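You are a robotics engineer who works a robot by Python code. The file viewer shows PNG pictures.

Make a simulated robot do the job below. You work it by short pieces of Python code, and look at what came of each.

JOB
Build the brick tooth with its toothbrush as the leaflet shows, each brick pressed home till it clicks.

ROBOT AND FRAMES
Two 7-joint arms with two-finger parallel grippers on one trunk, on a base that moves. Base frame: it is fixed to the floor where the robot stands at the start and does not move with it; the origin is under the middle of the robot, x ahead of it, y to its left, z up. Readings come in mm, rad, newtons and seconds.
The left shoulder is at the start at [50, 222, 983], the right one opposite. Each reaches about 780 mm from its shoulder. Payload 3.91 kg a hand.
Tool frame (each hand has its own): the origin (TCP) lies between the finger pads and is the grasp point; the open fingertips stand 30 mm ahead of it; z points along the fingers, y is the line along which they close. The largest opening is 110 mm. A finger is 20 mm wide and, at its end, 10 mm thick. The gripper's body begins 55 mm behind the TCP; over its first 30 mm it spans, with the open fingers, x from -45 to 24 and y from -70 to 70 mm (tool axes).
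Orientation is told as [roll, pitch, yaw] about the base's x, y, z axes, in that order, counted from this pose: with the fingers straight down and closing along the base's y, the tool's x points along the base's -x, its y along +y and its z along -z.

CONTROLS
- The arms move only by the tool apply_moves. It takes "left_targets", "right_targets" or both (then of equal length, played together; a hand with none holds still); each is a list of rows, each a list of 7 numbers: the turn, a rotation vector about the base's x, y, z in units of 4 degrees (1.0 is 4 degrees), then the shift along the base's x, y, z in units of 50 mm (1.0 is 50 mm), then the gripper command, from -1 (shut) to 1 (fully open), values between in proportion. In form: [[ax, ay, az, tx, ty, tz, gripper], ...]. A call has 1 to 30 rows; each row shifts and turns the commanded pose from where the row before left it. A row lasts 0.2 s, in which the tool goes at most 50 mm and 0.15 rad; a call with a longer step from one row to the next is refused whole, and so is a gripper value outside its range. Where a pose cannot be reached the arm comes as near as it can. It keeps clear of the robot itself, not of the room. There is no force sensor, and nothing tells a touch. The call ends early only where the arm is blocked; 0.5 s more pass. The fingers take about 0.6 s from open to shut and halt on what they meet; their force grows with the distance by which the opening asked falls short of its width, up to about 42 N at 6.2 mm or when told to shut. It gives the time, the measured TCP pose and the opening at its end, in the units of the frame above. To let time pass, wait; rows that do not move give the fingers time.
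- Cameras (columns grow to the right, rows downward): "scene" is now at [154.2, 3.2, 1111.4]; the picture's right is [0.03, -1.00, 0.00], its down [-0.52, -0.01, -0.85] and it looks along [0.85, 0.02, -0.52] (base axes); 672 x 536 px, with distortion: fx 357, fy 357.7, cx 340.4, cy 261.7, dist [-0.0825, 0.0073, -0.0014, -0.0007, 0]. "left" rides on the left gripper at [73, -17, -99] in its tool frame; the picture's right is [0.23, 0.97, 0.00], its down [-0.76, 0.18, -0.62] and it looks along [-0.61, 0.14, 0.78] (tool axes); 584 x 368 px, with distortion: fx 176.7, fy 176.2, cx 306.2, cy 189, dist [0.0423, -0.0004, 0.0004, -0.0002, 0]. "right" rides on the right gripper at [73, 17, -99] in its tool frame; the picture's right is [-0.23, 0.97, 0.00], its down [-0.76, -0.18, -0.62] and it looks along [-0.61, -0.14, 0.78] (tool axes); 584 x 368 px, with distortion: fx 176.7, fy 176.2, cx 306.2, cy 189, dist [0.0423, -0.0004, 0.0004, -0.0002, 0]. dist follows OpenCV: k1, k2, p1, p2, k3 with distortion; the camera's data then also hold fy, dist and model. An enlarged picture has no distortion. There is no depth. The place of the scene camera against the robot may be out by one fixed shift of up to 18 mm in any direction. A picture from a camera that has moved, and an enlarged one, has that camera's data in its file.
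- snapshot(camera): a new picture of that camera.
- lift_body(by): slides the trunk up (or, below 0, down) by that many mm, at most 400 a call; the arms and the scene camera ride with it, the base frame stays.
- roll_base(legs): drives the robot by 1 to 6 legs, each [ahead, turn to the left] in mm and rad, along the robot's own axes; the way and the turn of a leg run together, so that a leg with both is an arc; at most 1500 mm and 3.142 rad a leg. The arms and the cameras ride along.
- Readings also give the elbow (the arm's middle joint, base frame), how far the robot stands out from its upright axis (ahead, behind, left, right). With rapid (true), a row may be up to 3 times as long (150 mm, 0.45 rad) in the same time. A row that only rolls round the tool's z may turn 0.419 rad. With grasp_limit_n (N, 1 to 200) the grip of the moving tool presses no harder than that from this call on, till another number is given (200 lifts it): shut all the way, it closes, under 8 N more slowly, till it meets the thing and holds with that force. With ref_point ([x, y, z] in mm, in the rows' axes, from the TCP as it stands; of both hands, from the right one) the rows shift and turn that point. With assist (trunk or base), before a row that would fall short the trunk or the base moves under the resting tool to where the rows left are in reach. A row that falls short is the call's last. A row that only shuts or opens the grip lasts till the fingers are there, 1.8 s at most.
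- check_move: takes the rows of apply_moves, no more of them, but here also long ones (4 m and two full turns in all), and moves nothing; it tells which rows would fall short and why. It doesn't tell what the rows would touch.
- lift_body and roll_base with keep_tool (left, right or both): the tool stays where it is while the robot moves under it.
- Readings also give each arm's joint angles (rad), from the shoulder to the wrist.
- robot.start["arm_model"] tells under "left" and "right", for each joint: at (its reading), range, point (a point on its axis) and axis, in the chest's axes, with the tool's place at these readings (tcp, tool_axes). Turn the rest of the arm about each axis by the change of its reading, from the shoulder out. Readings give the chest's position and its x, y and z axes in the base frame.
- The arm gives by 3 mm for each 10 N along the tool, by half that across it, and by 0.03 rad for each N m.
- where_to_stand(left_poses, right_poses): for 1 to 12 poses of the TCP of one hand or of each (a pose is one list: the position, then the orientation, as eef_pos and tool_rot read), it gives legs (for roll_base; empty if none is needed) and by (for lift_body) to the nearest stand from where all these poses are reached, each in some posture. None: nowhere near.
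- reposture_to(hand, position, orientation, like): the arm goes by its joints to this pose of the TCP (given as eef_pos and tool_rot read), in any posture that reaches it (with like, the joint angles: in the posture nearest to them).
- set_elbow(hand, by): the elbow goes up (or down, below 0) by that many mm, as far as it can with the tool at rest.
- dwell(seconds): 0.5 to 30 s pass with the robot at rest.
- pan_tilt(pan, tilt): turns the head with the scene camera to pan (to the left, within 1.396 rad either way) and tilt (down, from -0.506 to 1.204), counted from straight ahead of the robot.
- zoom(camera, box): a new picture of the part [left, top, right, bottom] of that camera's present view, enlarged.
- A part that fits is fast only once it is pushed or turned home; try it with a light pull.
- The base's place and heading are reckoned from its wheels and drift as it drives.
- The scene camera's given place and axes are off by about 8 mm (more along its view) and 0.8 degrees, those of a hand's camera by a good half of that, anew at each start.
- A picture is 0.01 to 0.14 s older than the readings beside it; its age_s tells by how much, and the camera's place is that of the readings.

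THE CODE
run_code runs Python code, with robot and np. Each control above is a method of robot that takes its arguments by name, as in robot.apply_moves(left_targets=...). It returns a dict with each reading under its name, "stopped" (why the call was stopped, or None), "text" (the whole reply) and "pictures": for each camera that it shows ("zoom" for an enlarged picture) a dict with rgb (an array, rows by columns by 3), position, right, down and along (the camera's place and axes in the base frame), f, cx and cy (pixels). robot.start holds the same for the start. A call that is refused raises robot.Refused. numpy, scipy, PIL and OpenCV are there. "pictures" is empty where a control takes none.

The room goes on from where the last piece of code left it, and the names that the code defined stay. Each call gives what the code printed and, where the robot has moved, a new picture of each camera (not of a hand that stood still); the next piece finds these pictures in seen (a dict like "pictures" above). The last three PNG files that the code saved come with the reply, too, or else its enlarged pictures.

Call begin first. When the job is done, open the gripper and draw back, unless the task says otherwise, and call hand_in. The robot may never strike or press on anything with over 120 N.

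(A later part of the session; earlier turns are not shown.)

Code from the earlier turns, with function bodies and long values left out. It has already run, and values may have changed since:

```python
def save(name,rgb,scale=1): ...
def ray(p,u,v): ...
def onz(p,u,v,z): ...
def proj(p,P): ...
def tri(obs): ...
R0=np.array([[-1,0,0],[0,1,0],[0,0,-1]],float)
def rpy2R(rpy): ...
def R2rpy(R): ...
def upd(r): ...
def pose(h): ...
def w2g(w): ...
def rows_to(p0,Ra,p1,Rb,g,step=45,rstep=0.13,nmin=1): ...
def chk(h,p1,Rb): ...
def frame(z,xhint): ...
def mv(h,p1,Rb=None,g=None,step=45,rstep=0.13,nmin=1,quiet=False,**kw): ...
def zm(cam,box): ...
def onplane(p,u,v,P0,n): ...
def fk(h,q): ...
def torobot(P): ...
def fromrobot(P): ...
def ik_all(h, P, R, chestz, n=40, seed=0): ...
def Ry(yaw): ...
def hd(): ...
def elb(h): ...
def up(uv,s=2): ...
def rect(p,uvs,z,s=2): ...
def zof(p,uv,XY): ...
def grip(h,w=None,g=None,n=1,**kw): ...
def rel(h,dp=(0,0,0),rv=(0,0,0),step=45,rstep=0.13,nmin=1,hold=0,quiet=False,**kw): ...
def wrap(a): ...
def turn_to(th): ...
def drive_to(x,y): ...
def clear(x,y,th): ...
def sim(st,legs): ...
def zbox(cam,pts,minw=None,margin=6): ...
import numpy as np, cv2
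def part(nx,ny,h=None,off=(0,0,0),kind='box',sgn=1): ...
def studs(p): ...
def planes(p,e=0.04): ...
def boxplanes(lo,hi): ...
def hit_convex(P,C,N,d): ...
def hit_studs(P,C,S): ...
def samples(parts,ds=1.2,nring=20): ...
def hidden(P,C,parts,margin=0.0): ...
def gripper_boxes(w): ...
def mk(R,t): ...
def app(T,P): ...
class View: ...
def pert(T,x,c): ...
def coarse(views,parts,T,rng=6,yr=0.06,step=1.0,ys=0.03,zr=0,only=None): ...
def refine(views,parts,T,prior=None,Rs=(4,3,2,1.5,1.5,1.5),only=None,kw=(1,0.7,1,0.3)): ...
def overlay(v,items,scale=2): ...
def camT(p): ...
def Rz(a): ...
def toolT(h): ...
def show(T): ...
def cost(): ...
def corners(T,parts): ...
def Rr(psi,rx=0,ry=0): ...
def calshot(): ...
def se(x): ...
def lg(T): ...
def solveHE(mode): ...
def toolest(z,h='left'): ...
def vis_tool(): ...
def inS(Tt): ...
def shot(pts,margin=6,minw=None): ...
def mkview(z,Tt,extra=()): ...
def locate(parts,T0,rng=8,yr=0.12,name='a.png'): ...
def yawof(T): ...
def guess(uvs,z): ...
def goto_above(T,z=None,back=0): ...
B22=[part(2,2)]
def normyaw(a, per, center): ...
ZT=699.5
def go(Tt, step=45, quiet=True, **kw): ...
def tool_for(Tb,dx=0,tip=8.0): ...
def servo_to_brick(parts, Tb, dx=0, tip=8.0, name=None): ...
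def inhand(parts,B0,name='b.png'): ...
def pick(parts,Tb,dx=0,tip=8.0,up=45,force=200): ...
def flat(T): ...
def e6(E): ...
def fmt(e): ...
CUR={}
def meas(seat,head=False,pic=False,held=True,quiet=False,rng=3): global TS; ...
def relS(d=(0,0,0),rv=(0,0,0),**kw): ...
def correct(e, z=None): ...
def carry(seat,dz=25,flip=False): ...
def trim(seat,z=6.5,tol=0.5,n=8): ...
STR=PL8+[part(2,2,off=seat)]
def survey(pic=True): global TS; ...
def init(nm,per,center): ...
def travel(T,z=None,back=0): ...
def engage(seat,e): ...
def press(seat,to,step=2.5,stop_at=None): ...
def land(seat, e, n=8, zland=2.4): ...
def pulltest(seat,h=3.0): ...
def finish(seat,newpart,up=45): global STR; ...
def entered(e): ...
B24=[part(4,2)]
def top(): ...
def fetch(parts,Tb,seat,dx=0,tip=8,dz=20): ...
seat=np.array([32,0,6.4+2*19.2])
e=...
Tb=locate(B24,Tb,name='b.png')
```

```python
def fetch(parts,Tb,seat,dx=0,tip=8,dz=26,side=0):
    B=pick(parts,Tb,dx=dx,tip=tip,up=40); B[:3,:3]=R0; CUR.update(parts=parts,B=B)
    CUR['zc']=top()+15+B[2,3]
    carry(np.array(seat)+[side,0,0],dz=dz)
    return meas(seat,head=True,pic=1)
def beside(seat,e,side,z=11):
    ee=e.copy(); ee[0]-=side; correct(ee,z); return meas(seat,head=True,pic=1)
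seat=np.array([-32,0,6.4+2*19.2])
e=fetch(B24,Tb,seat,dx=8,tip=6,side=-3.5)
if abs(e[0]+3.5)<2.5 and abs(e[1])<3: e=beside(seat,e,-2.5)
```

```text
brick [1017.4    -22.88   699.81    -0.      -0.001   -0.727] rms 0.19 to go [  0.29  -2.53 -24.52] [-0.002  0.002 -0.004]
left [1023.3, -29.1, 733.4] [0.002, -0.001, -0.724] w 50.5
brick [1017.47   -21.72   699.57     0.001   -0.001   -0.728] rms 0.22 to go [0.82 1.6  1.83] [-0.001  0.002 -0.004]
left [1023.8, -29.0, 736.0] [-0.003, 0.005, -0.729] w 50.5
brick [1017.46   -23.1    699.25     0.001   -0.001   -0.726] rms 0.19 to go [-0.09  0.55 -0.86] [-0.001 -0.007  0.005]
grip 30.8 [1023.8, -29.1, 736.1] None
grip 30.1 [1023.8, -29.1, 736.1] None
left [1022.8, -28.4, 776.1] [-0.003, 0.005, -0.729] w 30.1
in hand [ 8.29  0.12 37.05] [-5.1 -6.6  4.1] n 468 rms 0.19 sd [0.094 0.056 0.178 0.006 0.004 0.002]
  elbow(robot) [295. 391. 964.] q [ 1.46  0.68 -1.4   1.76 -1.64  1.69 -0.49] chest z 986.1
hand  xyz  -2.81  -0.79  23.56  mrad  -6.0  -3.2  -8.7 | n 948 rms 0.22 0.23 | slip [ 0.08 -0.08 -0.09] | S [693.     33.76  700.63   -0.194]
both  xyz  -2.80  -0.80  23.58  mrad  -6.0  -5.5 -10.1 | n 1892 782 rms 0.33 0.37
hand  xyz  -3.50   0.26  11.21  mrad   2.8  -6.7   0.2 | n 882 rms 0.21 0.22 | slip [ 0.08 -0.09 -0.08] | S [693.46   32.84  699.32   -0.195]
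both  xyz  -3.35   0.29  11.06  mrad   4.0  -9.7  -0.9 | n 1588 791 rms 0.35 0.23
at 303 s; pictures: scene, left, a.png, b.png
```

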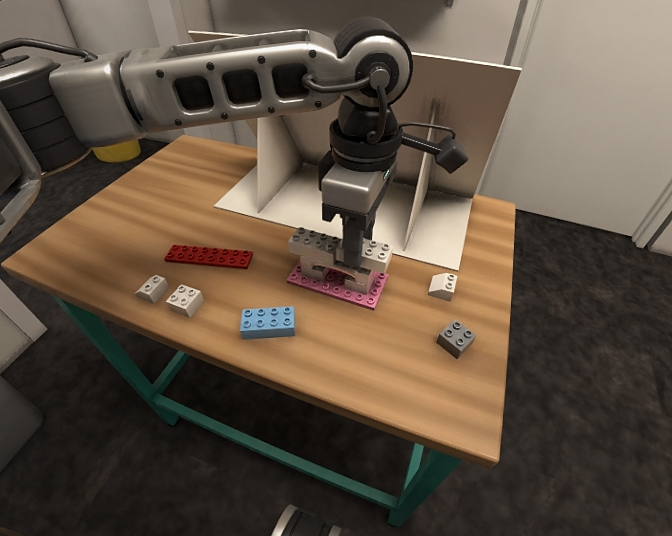

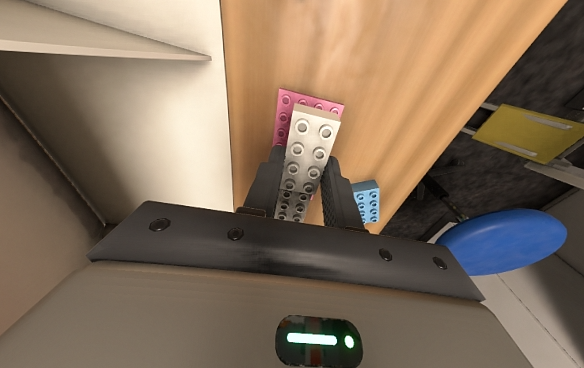

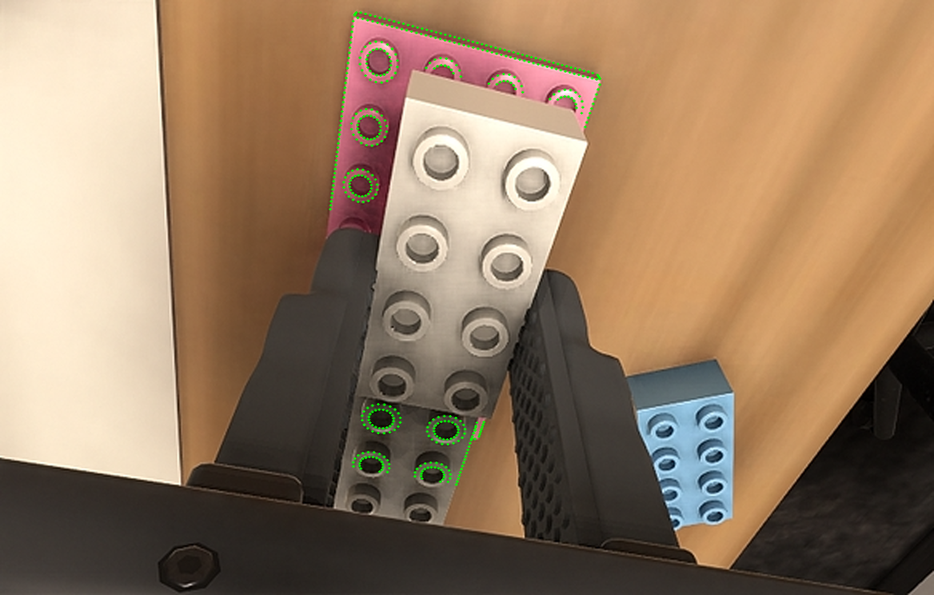

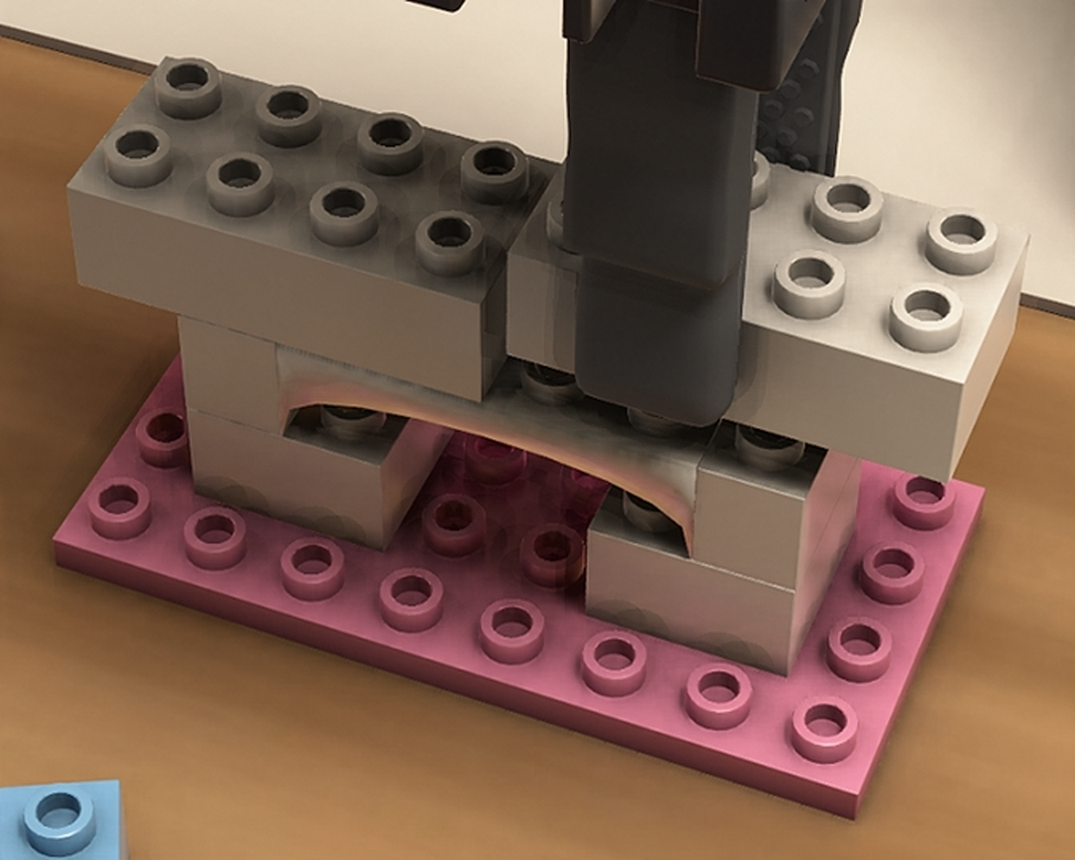

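```python
ee=e.copy(); ee[0]+=1.0; correct(ee,8.5); e=meas(seat)
e=land(seat,e)
if entered(e):
    e=press(seat,-12); e=meas(seat,head=True,pic=1)
```

```text
hand  xyz  -0.72   0.12   8.70  mrad  -0.5   1.6  -0.3 | n 883 rms 0.22 0.21 | slip [ 0.11 -0.08 -0.08] | S [693.26   33.65  699.18   -0.194]
hand  xyz   0.04   0.46   6.41  mrad  -0.3   1.5  -0.3 | n 889 rms 0.22 0.22 | slip [ 0.09 -0.08 -0.08] | S [692.84   33.75  699.35   -0.195]
hand  xyz   0.21   0.54   7.03  mrad  -0.1   0.8   0.2 | n 889 rms 0.23 0.23 | slip [ 0.08 -0.09 -0.1 ] | S [692.99   32.71  700.14   -0.194]
hand  xyz  -0.15  -0.06   3.37  mrad  -0.4  -0.0   0.5 | n 842 rms 0.23 0.23 | slip [ 0.08 -0.08 -0.1 ] | S [692.69   33.08  700.11   -0.195]
entered
cmd -0.1  hand  xyz  -0.16  -0.06   3.31  mrad  -2.1   0.3   0.3 | n 845 rms 0.23 0.23 | slip [ 0.07 -0.08 -0.1 ] | S [692.67   33.05  700.1    -0.195]
cmd -2.6  hand  xyz  -0.16  -0.05   3.09  mrad  -3.2   0.6   0.1 | n 843 rms 0.22 0.22 | slip [ 0.06 -0.08 -0.09] | S [692.51   33.06  699.9    -0.195]
cmd -5.1  hand  xyz  -0.16  -0.05   2.87  mrad  -4.0   1.0   0.2 | n 843 rms 0.22 0.21 | slip [ 0.07 -0.08 -0.09] | S [692.46   33.03  699.88   -0.195]
cmd -7.6  hand  xyz  -0.17  -0.05   0.17  mrad  -3.7   1.1   0.4 | n 878 rms 0.21 0.19 | slip [ 0.1  -0.07 -0.12] | S [692.69   33.25  699.42   -0.193]
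cmd -10.1  hand  xyz  -0.18  -0.06   0.16  mrad  -3.8   0.9   0.4 | n 876 rms 0.20 0.19 | slip [ 0.11 -0.08 -0.12] | S [692.72   33.17  699.44   -0.193]
cmd -12.0  hand  xyz  -0.18  -0.06   0.16  mrad  -3.9   1.0   0.3 | n 874 rms 0.20 0.19 | slip [ 0.11 -0.08 -0.13] | S [692.72   33.16  699.45   -0.193]
hand  xyz  -0.18  -0.06   0.16  mrad  -3.9   1.0   0.3 | n 874 rms 0.20 0.19 | slip [ 0.11 -0.08 -0.13] | S [692.72   33.16  699.45   -0.193]
both  xyz  -0.09   0.01   0.12  mrad   0.0  -0.9  -0.2 | n 1323 774 rms 0.33 0.22
at 308 s; pictures: scene, left, a.png, b.png
```

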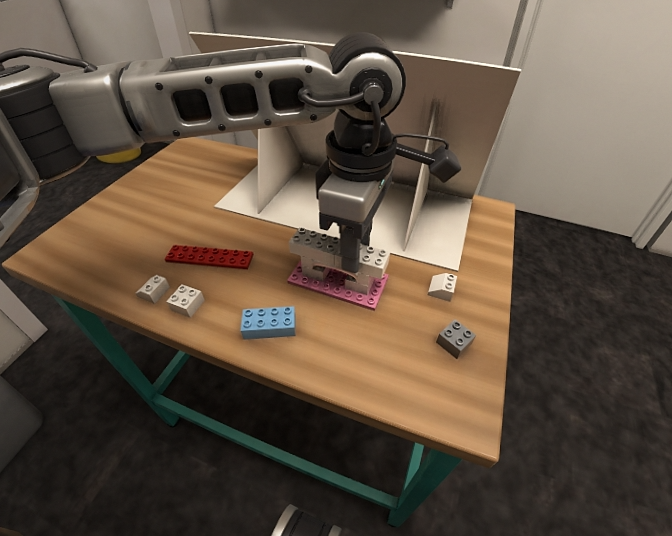

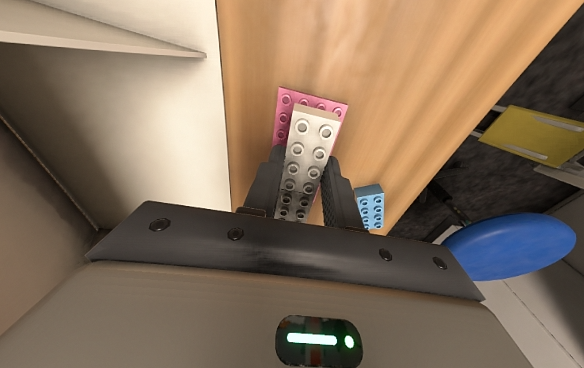

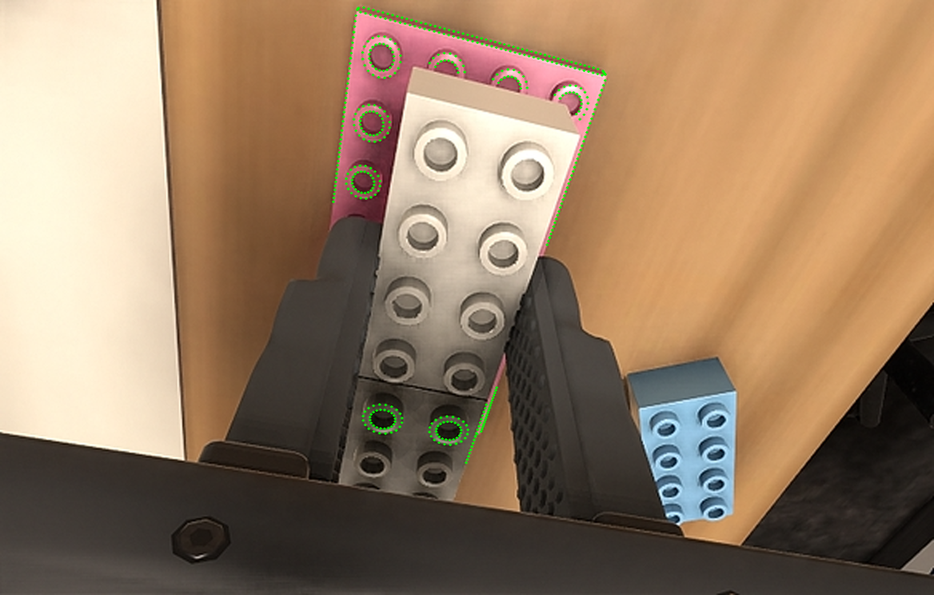

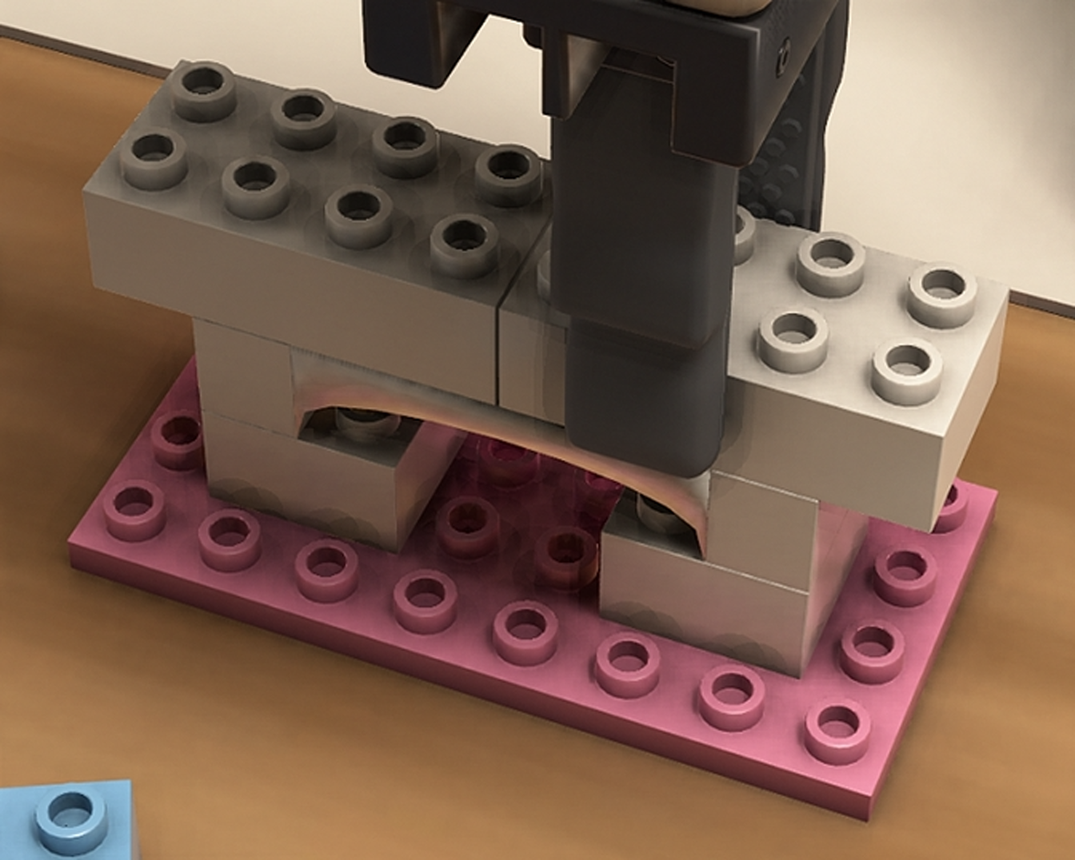

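```python
pulltest(seat); finish(seat,B24[0]); survey()
Tb=init('a22',np.pi/2,1.57); print(yawof(Tb)-hd())
grip('left',w=50)
travel(Tb)
Tb=locate(B22,Tb,name='b.png')
```

```text
if came along : xyz  -0.19  -0.01   0.24  mrad  -3.4  -0.0   0.4 rms 0.19 n 489 plate z 2.6
  if stayed : xyz  -0.20  -0.01   0.24  mrad  -3.4  -0.2   0.4 rms 0.19 n 489 plate z 2.6
grip 42.5 [669.5, 37.9, 778.4] None
S [692.86   33.05  698.66    0.005   0.     -0.197] n 1689 rms 0.19
1.7903972241323034
grip 50.2 [669.8, 37.7, 825.3] None
  elbow(robot) [ 90. 514. 981.] q [ 1.37  1.5  -1.35  2.2  -1.57  1.6  -0.65] chest z 985.1
found [880.73  117.26  699.97    0.001  -0.001  -0.18 ] n 355 rms 0.18
at 314 s; pictures: scene, left, a.png, b.png
```

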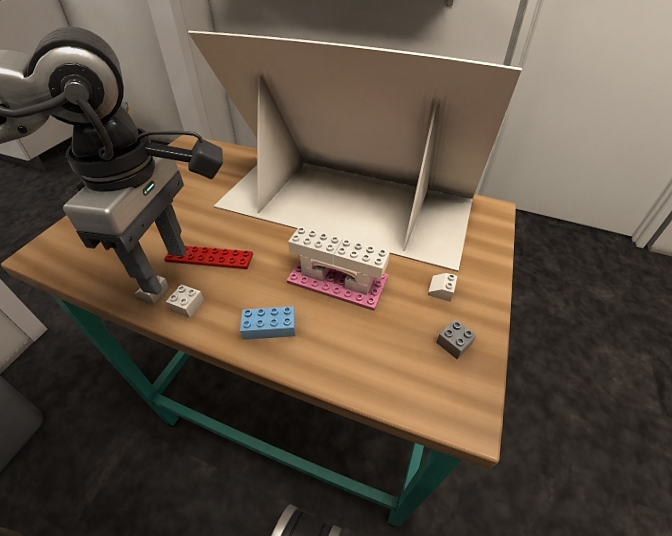

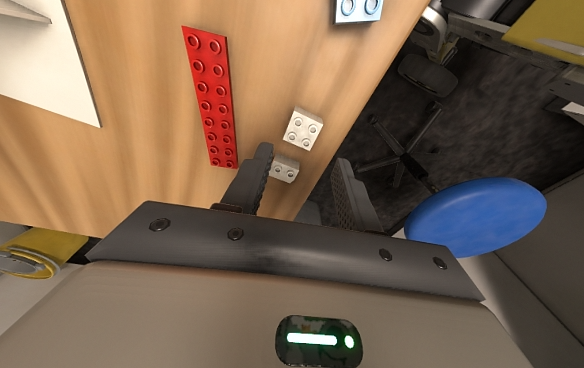

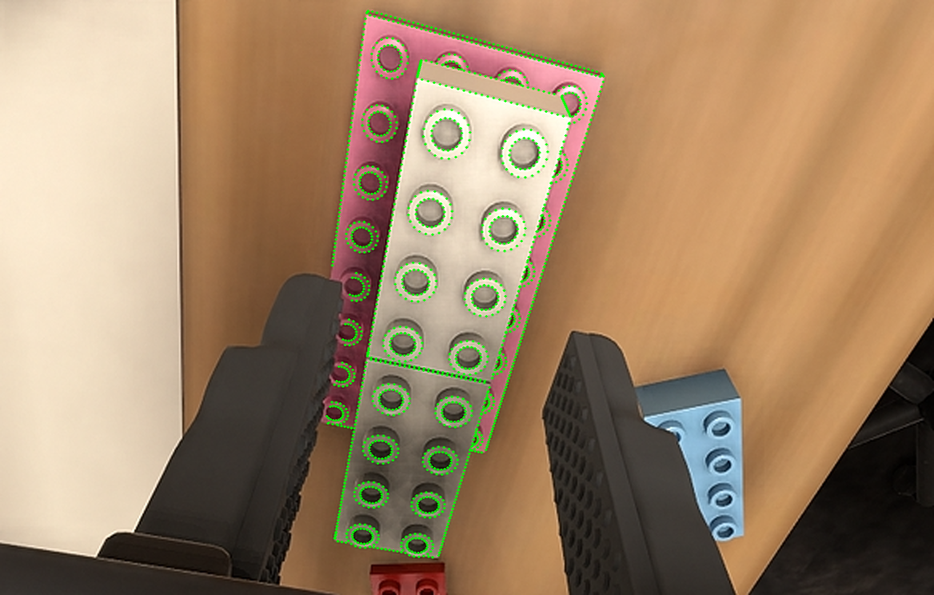

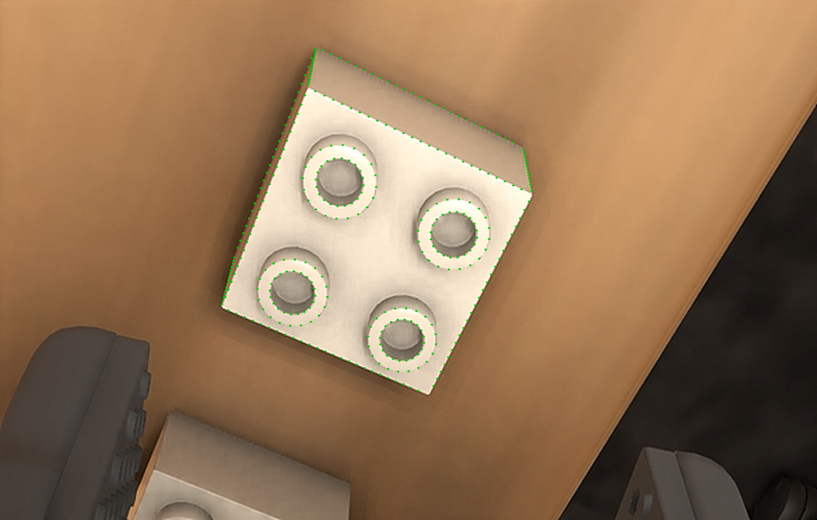

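```python
seat=np.array([16,0,6.4+3*19.2])
e=fetch(B22,Tb,seat,dx=0,tip=6,dz=18)
```

```text
brick [879.51  116.96  699.53    0.001  -0.001  -0.179] rms 0.2 to go [ -1.05  -0.7  -22.5 ] [-0.    -0.    -0.004]
left [878.4, 115.4, 735.9] [-0.001, 0.0, -0.185] w 50.2
brick [879.95  115.55  699.81    0.001  -0.001  -0.18 ] rms 0.22 to go [1.01 0.28 0.67] [ 0.001 -0.     0.004]
grip 31.1 [878.4, 115.3, 736.1] None
grip 30.3 [878.4, 115.3, 736.1] None
left [879.1, 115.9, 776.8] [-0.002, 0.0, -0.185] w 30.3
in hand [-1.    0.02 35.57] [-1.4 -2.2  2.2] n 262 rms 0.24 sd [0.159 0.065 0.237 0.006 0.005 0.004]
  elbow(robot) [269. 417. 970.] q [ 1.49  0.79 -1.4   1.78 -1.6   1.7  -0.58] chest z 987.5
hand  xyz  -0.91  -0.82  17.67  mrad  -3.9  -1.4  -0.3 | n 1276 rms 0.26 0.27 | slip [ 0.09 -0.02 -0.04] | S [692.77   33.59  699.61   -0.195]
both  xyz  -0.75  -0.79  17.49  mrad  -3.6  -3.8  -1.2 | n 2137 393 rms 0.32 0.29
at 323 s; pictures: scene, left, a.png, b.png
```

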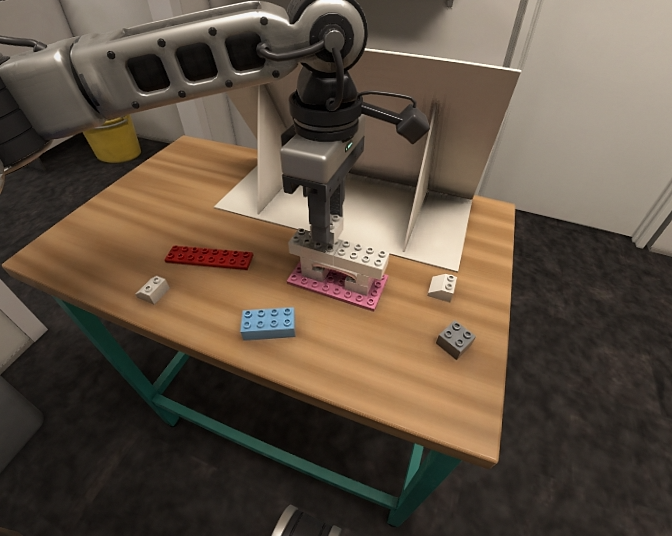

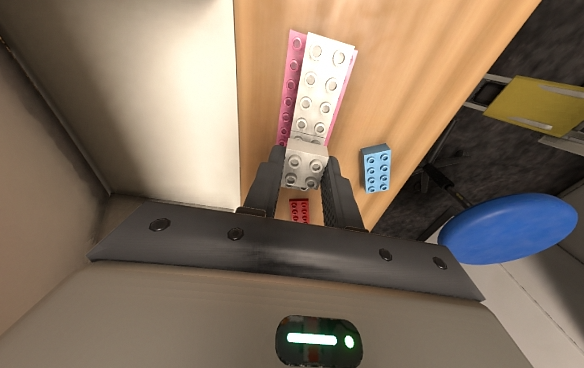

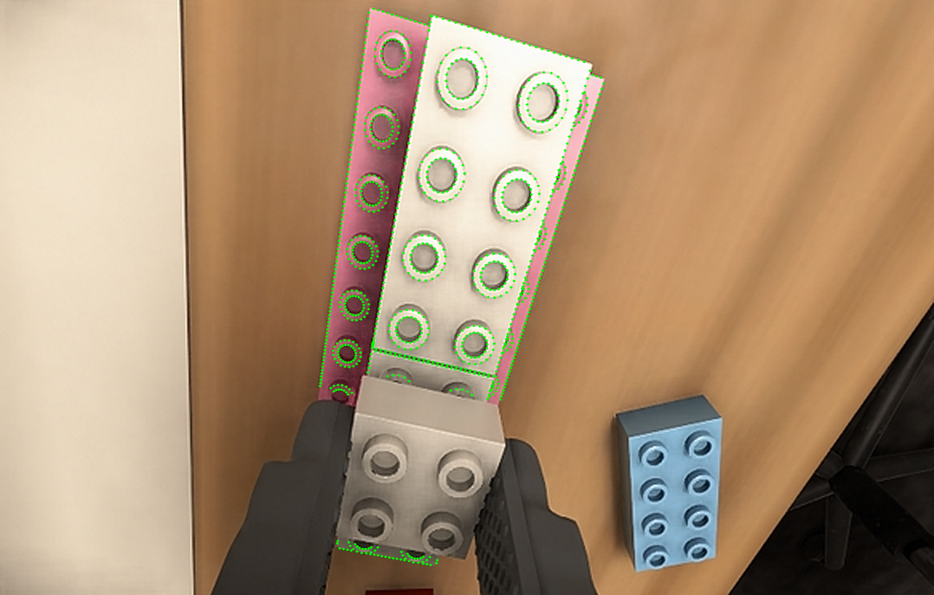

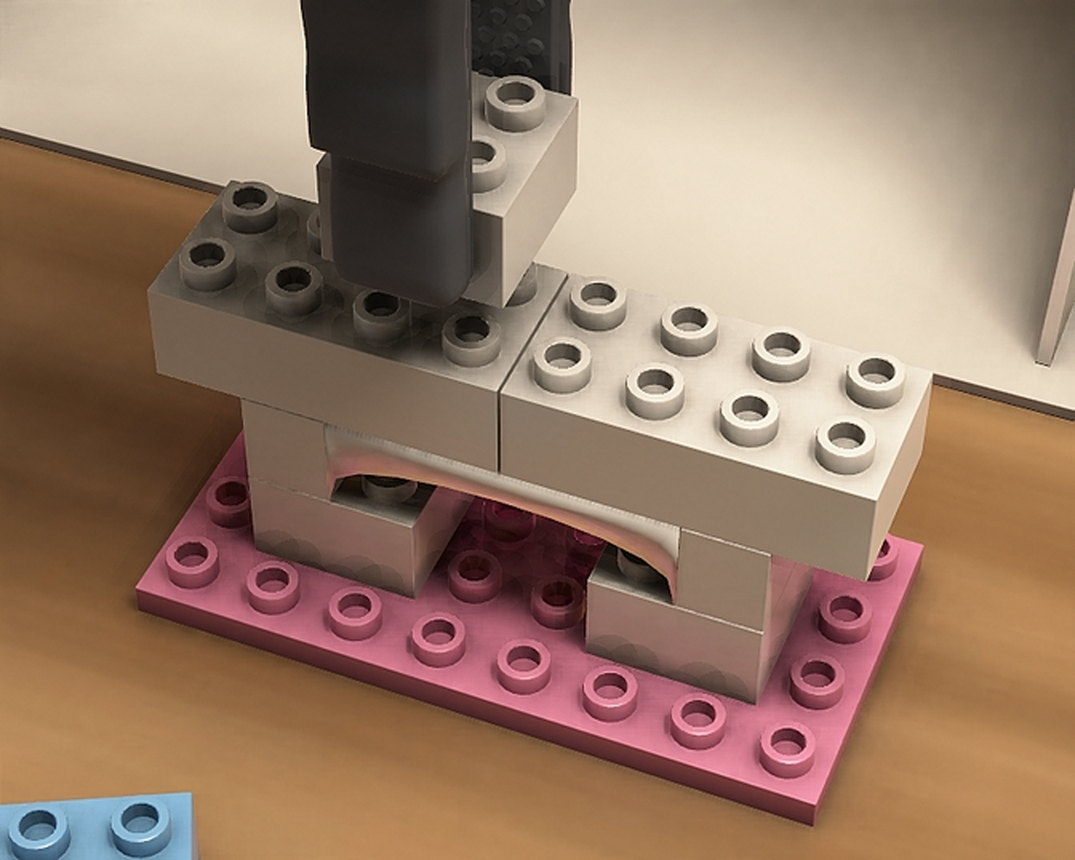

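```python
e=land(seat,e)
if entered(e):
    e=press(seat,-10); e=meas(seat,head=True,pic=1)
```

```text
hand  xyz   0.20  -0.34   6.21  mrad  -3.3  -2.1   0.5 | n 1316 rms 0.25 0.26 | slip [ 0.07 -0.02 -0.06] | S [694.01   33.46  699.02   -0.196]
hand  xyz   0.17  -0.11   7.66  mrad   3.3   2.2   0.6 | n 1330 rms 0.25 0.26 | slip [ 0.09 -0.02 -0.05] | S [692.91   33.91  700.4    -0.193]
hand  xyz  -0.09  -0.03   3.52  mrad   2.8   2.8  -0.1 | n 1322 rms 0.26 0.25 | slip [ 0.08 -0.   -0.03] | S [692.15   32.7   699.85   -0.194]
entered
cmd -0.1  hand  xyz  -0.13  -0.06   3.35  mrad   1.8   1.9  -0.1 | n 1318 rms 0.26 0.26 | slip [ 0.1  -0.   -0.08] | S [692.21   32.65  699.73   -0.194]
cmd -2.6  hand  xyz  -0.10  -0.05   2.96  mrad  -2.1   4.0  -0.3 | n 1330 rms 0.26 0.25 | slip [ 0.08 -0.01 -0.04] | S [692.9    32.25  699.93   -0.194]
cmd -5.1  hand  xyz  -0.18  -0.09   0.27  mrad  -2.1   4.1  -0.0 | n 1245 rms 0.26 0.27 | slip [ 0.16 -0.02 -0.12] | S [693.3    33.03  699.66   -0.195]
cmd -7.6  hand  xyz  -0.18  -0.10   0.26  mrad  -2.4   4.1   0.2 | n 1236 rms 0.26 0.27 | slip [ 0.16 -0.02 -0.12] | S [693.28   33.05  699.66   -0.195]
cmd -10.0  hand  xyz  -0.19  -0.08   0.26  mrad  -2.6   4.0   0.1 | n 1232 rms 0.26 0.26 | slip [ 0.16 -0.02 -0.13] | S [693.26   33.03  699.67   -0.195]
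hand  xyz  -0.19  -0.08   0.27  mrad  -2.6   4.1   0.1 | n 1239 rms 0.26 0.26 | slip [ 0.16 -0.02 -0.13] | S [693.27   33.03  699.66   -0.195]
both  xyz  -0.03  -0.06   0.08  mrad  -2.7   1.8  -0.9 | n 2015 366 rms 0.34 0.29
at 327 s; pictures: scene, left, a.png, b.png
```

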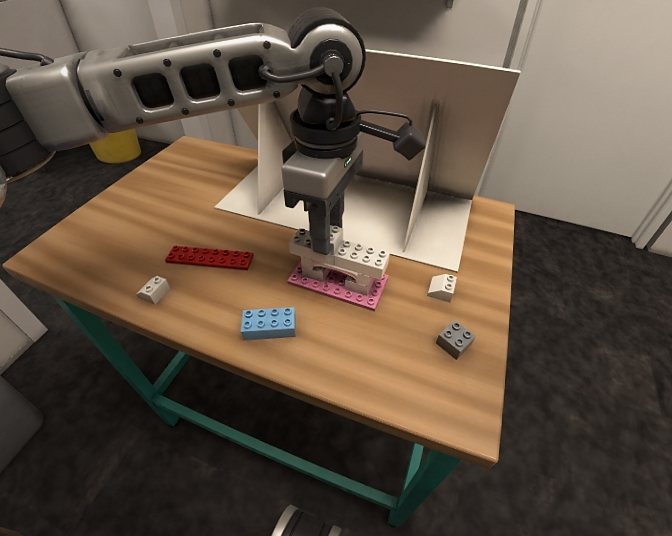

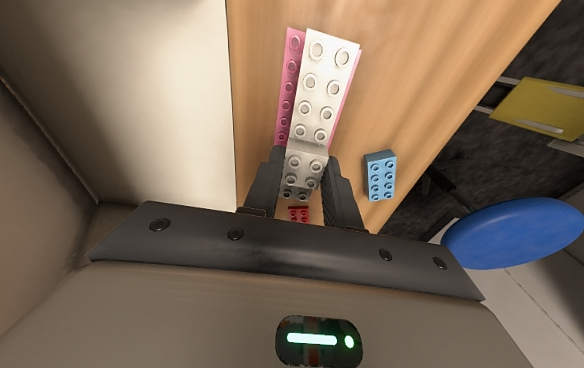

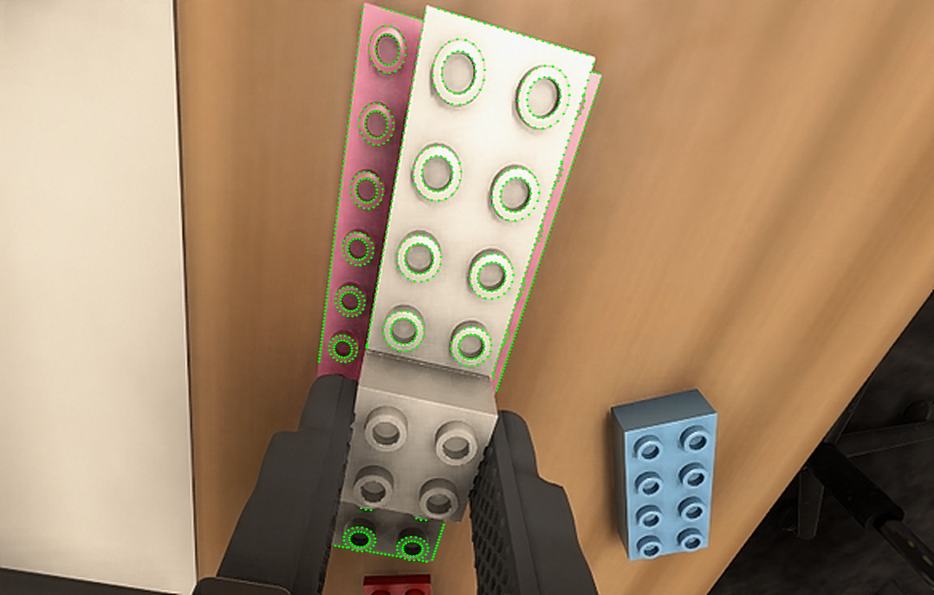

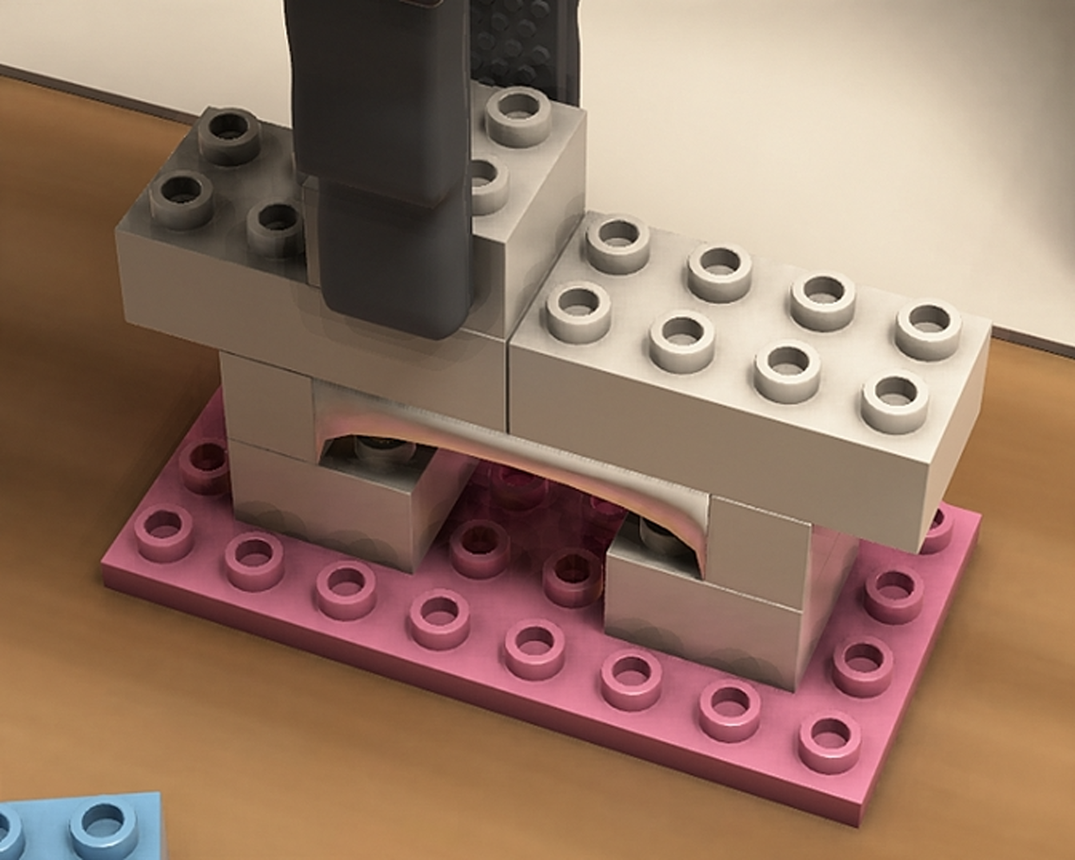

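```python
pulltest(seat); finish(seat,B22[0]); survey()
Tb=init('gray',np.pi/2,1.3); print(yawof(Tb)-hd())
grip('left',w=50)
travel(Tb)
Tb=locate(B22,Tb,name='b.png')
```

```text
if came along : xyz  -0.19  -0.03   0.51  mrad  -1.8   4.2   1.0 rms 0.21 n 1006 plate z 2.5
  if stayed : xyz  -0.19  -0.03   0.51  mrad  -1.8   4.2   1.0 rms 0.21 n 1006 plate z 2.5
grip 42.5 [706.6, 30.7, 796.9] None
S [693.13   32.97  699.46    0.008  -0.002  -0.195] n 1628 rms 0.22
1.1522682023072266
grip 50.1 [708.6, 28.8, 841.5] None
  elbow(robot) [343. 281. 964.] q [ 1.48  0.28 -1.46  1.7  -1.65  1.66 -0.58] chest z 990.4
found [534.58 108.18 699.62  -0.    -0.    -0.66] n 355 rms 0.21
at 333 s; pictures: scene, left, a.png, b.png
```

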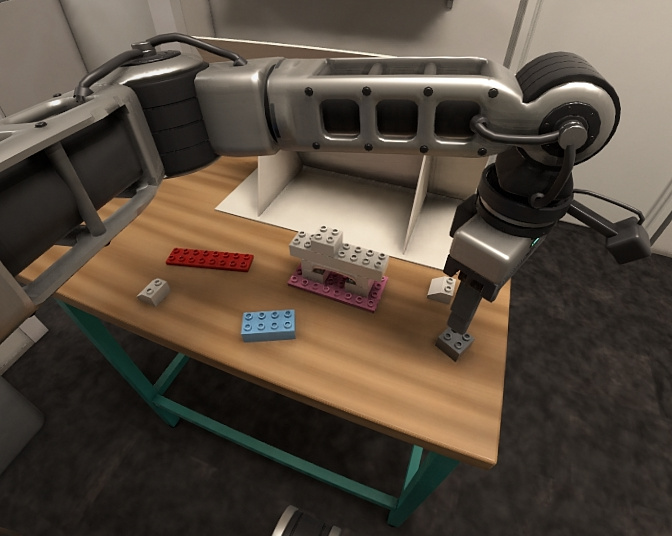

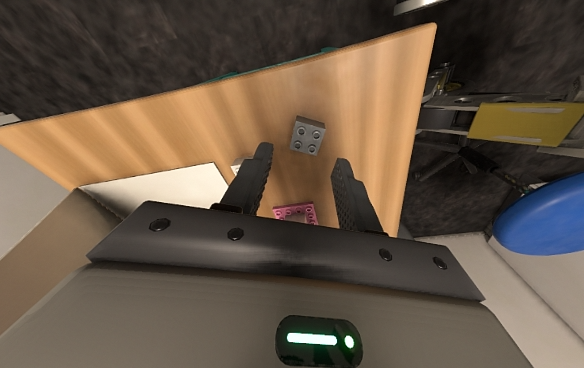

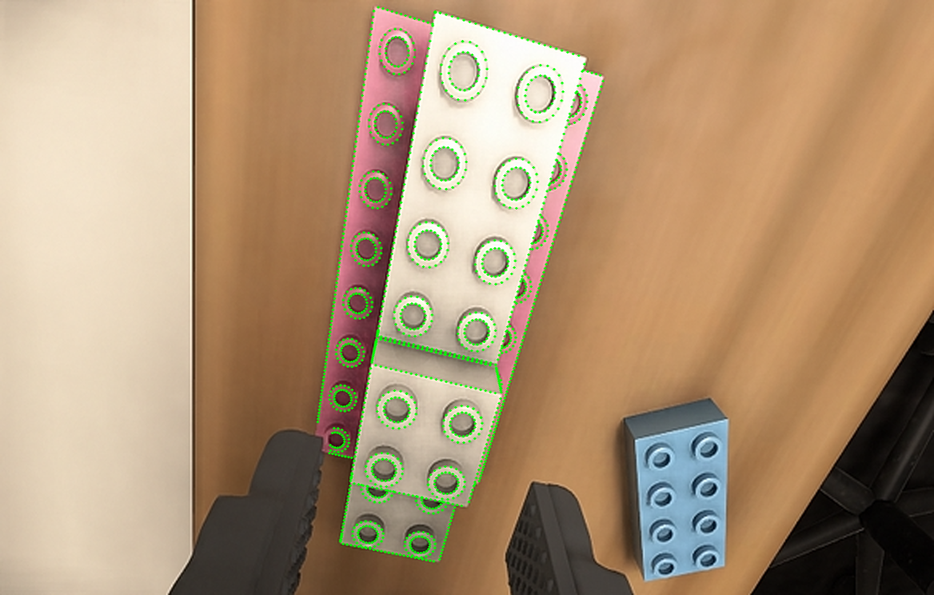

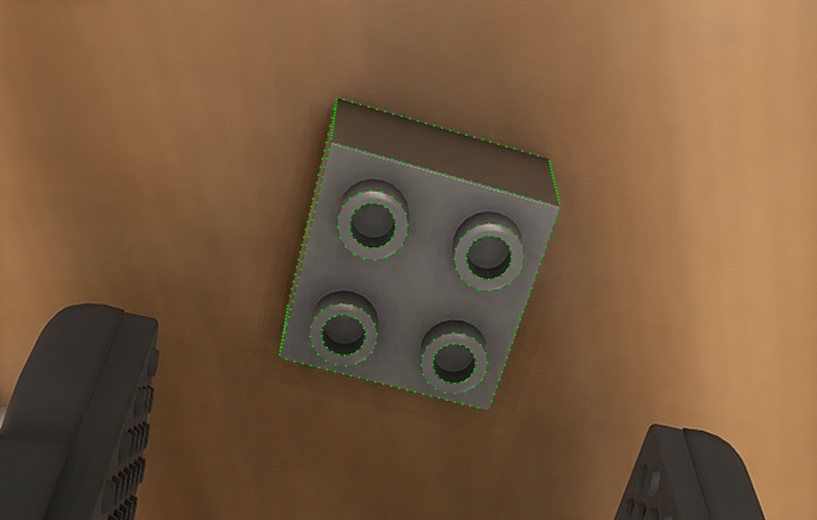

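```python
seat=np.array([-16,0,6.4+3*19.2])
e=fetch(B22,Tb,seat,dx=0,tip=6,side=-3.5)
if abs(e[0]+3.5)<2.5 and abs(e[1])<3: e=beside(seat,e,-2.5)
```

```text
brick [535.19  107.64  699.28    0.     -0.001  -0.659] rms 0.28 to go [ -1.11  -1.23 -24.64] [ 0.    -0.005  0.003]
left [535.3, 105.7, 734.6] [-0.002, 0.004, -0.662] w 50.1
brick [534.31  106.26  699.46    0.     -0.002  -0.657] rms 0.3 to go [-0.53  0.23  0.5 ] [-0.001 -0.005  0.004]
grip 31.0 [534.8, 105.2, 735.1] None
grip 30.3 [534.8, 105.2, 735.1] None
left [535.5, 106.3, 775.1] [0.001, -0.003, -0.653] w 30.3
in hand [ 0.55 -0.08 35.81] [ 4.6  9.3 -3.5] n 260 rms 0.27 sd [0.177 0.074 0.256 0.006 0.005 0.005]
  elbow(robot) [288. 394. 976.] q [ 1.49  0.69 -1.39  1.76 -1.61  1.72 -0.5 ] chest z 990.4
hand  xyz  -4.44  -0.25  24.69  mrad  -6.8  -3.6   7.3 | n 1266 rms 0.21 0.28 | slip [-0.49  0.09  0.48] | S [692.73   32.37  700.56   -0.196]
both  xyz  -4.47  -0.32  24.73  mrad  -9.9  -3.2   8.4 | n 2277 390 rms 0.33 0.25
hand  xyz  -2.80   0.45  10.94  mrad   1.0  -1.6  -1.9 | n 1193 rms 0.24 0.27 | slip [-0.54  0.11  0.47] | S [693.56   32.49  700.37   -0.195]
both  xyz  -2.99   0.30  11.18  mrad  -4.4   0.1  -1.3 | n 2052 387 rms 0.34 0.29
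at 343 s; pictures: scene, left, a.png, b.png
```

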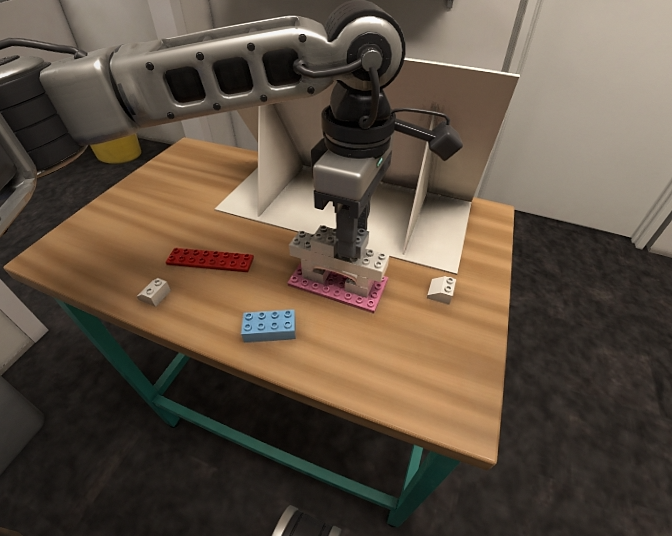

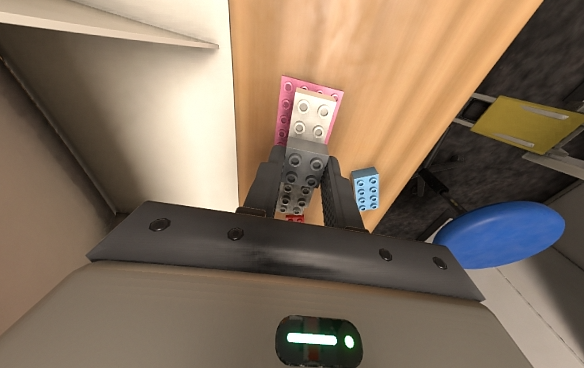

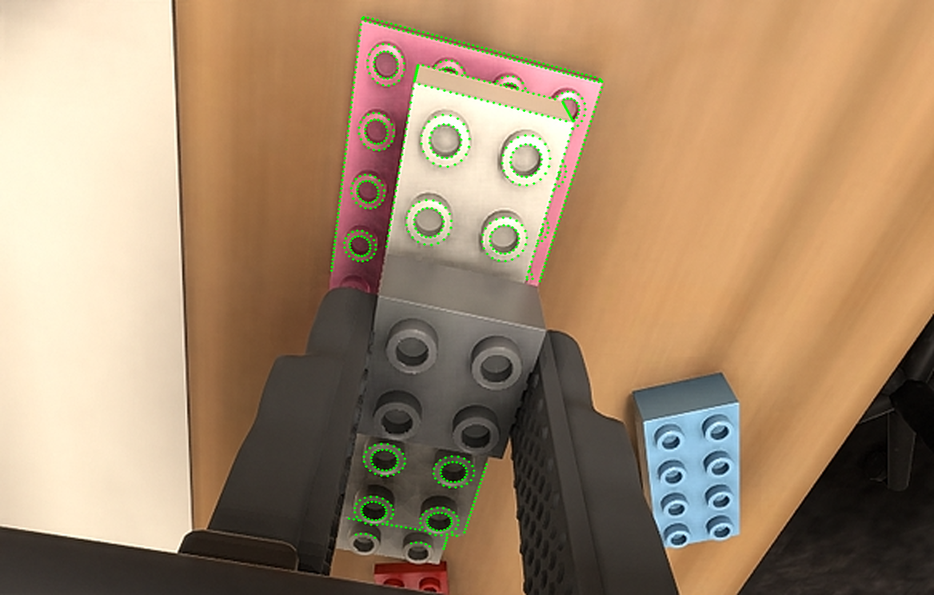

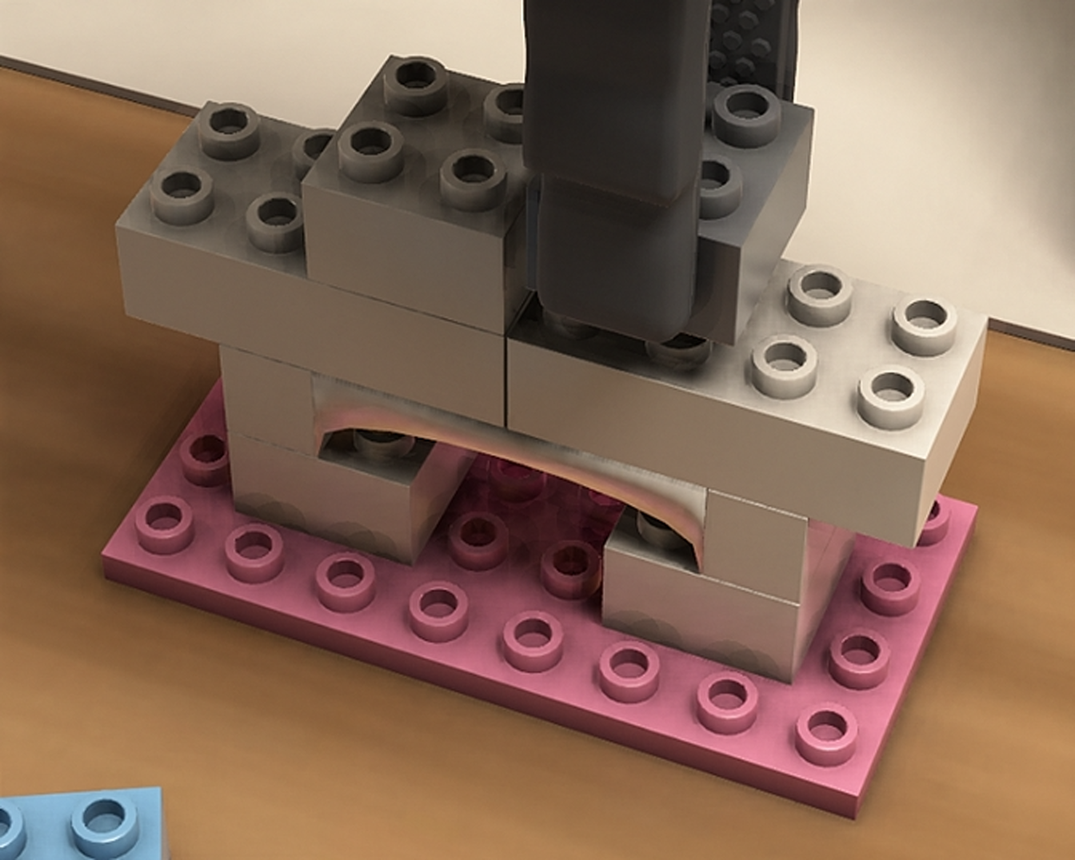

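```python
CUR['B'][:3,3]=CUR['Bm'][:3,3]
ee=e.copy(); ee[0]+=1.0; correct(ee,8.5); e=meas(seat)
e=land(seat,e)
e=meas(seat,head=True)
if entered(e) and entered(CUR['e2']):
    e=press(seat,-10); e=meas(seat,head=True,pic=1)
```

```text
hand  xyz  -0.26  -0.62   7.89  mrad   0.7  -1.1  -1.3 | n 1162 rms 0.24 0.28 | slip [ 0.05 -0.02 -0.08] | S [692.68   32.98  699.48   -0.196]
hand  xyz  -0.83   0.25   6.27  mrad  -3.2   7.7  -1.3 | n 1147 rms 0.23 0.29 | slip [ 0.07 -0.02 -0.07] | S [692.76   32.49  699.84   -0.195]
hand  xyz  -0.25  -0.78   7.29  mrad  -0.8   1.4   5.2 | n 1150 rms 0.23 0.29 | slip [ 0.08 -0.03 -0.13] | S [692.84   32.74  700.36   -0.196]
hand  xyz  -0.28  -0.61   3.85  mrad   0.7   4.4   4.7 | n 1133 rms 0.23 0.30 | slip [ 0.06  0.01 -0.02] | S [692.87   33.12  699.68   -0.194]
entered
hand  xyz  -0.29  -0.60   3.85  mrad   0.6   4.5   4.6 | n 1134 rms 0.23 0.30 | slip [ 0.06  0.01 -0.02] | S [692.89   33.11  699.69   -0.194]
both  xyz  -0.48  -0.69   4.09  mrad  -2.2   6.3   5.7 | n 1996 390 rms 0.35 0.28
at 345 s; pictures: scene, left, 984_zoom.png, 986_zoom.png, 988_zoom.png
```

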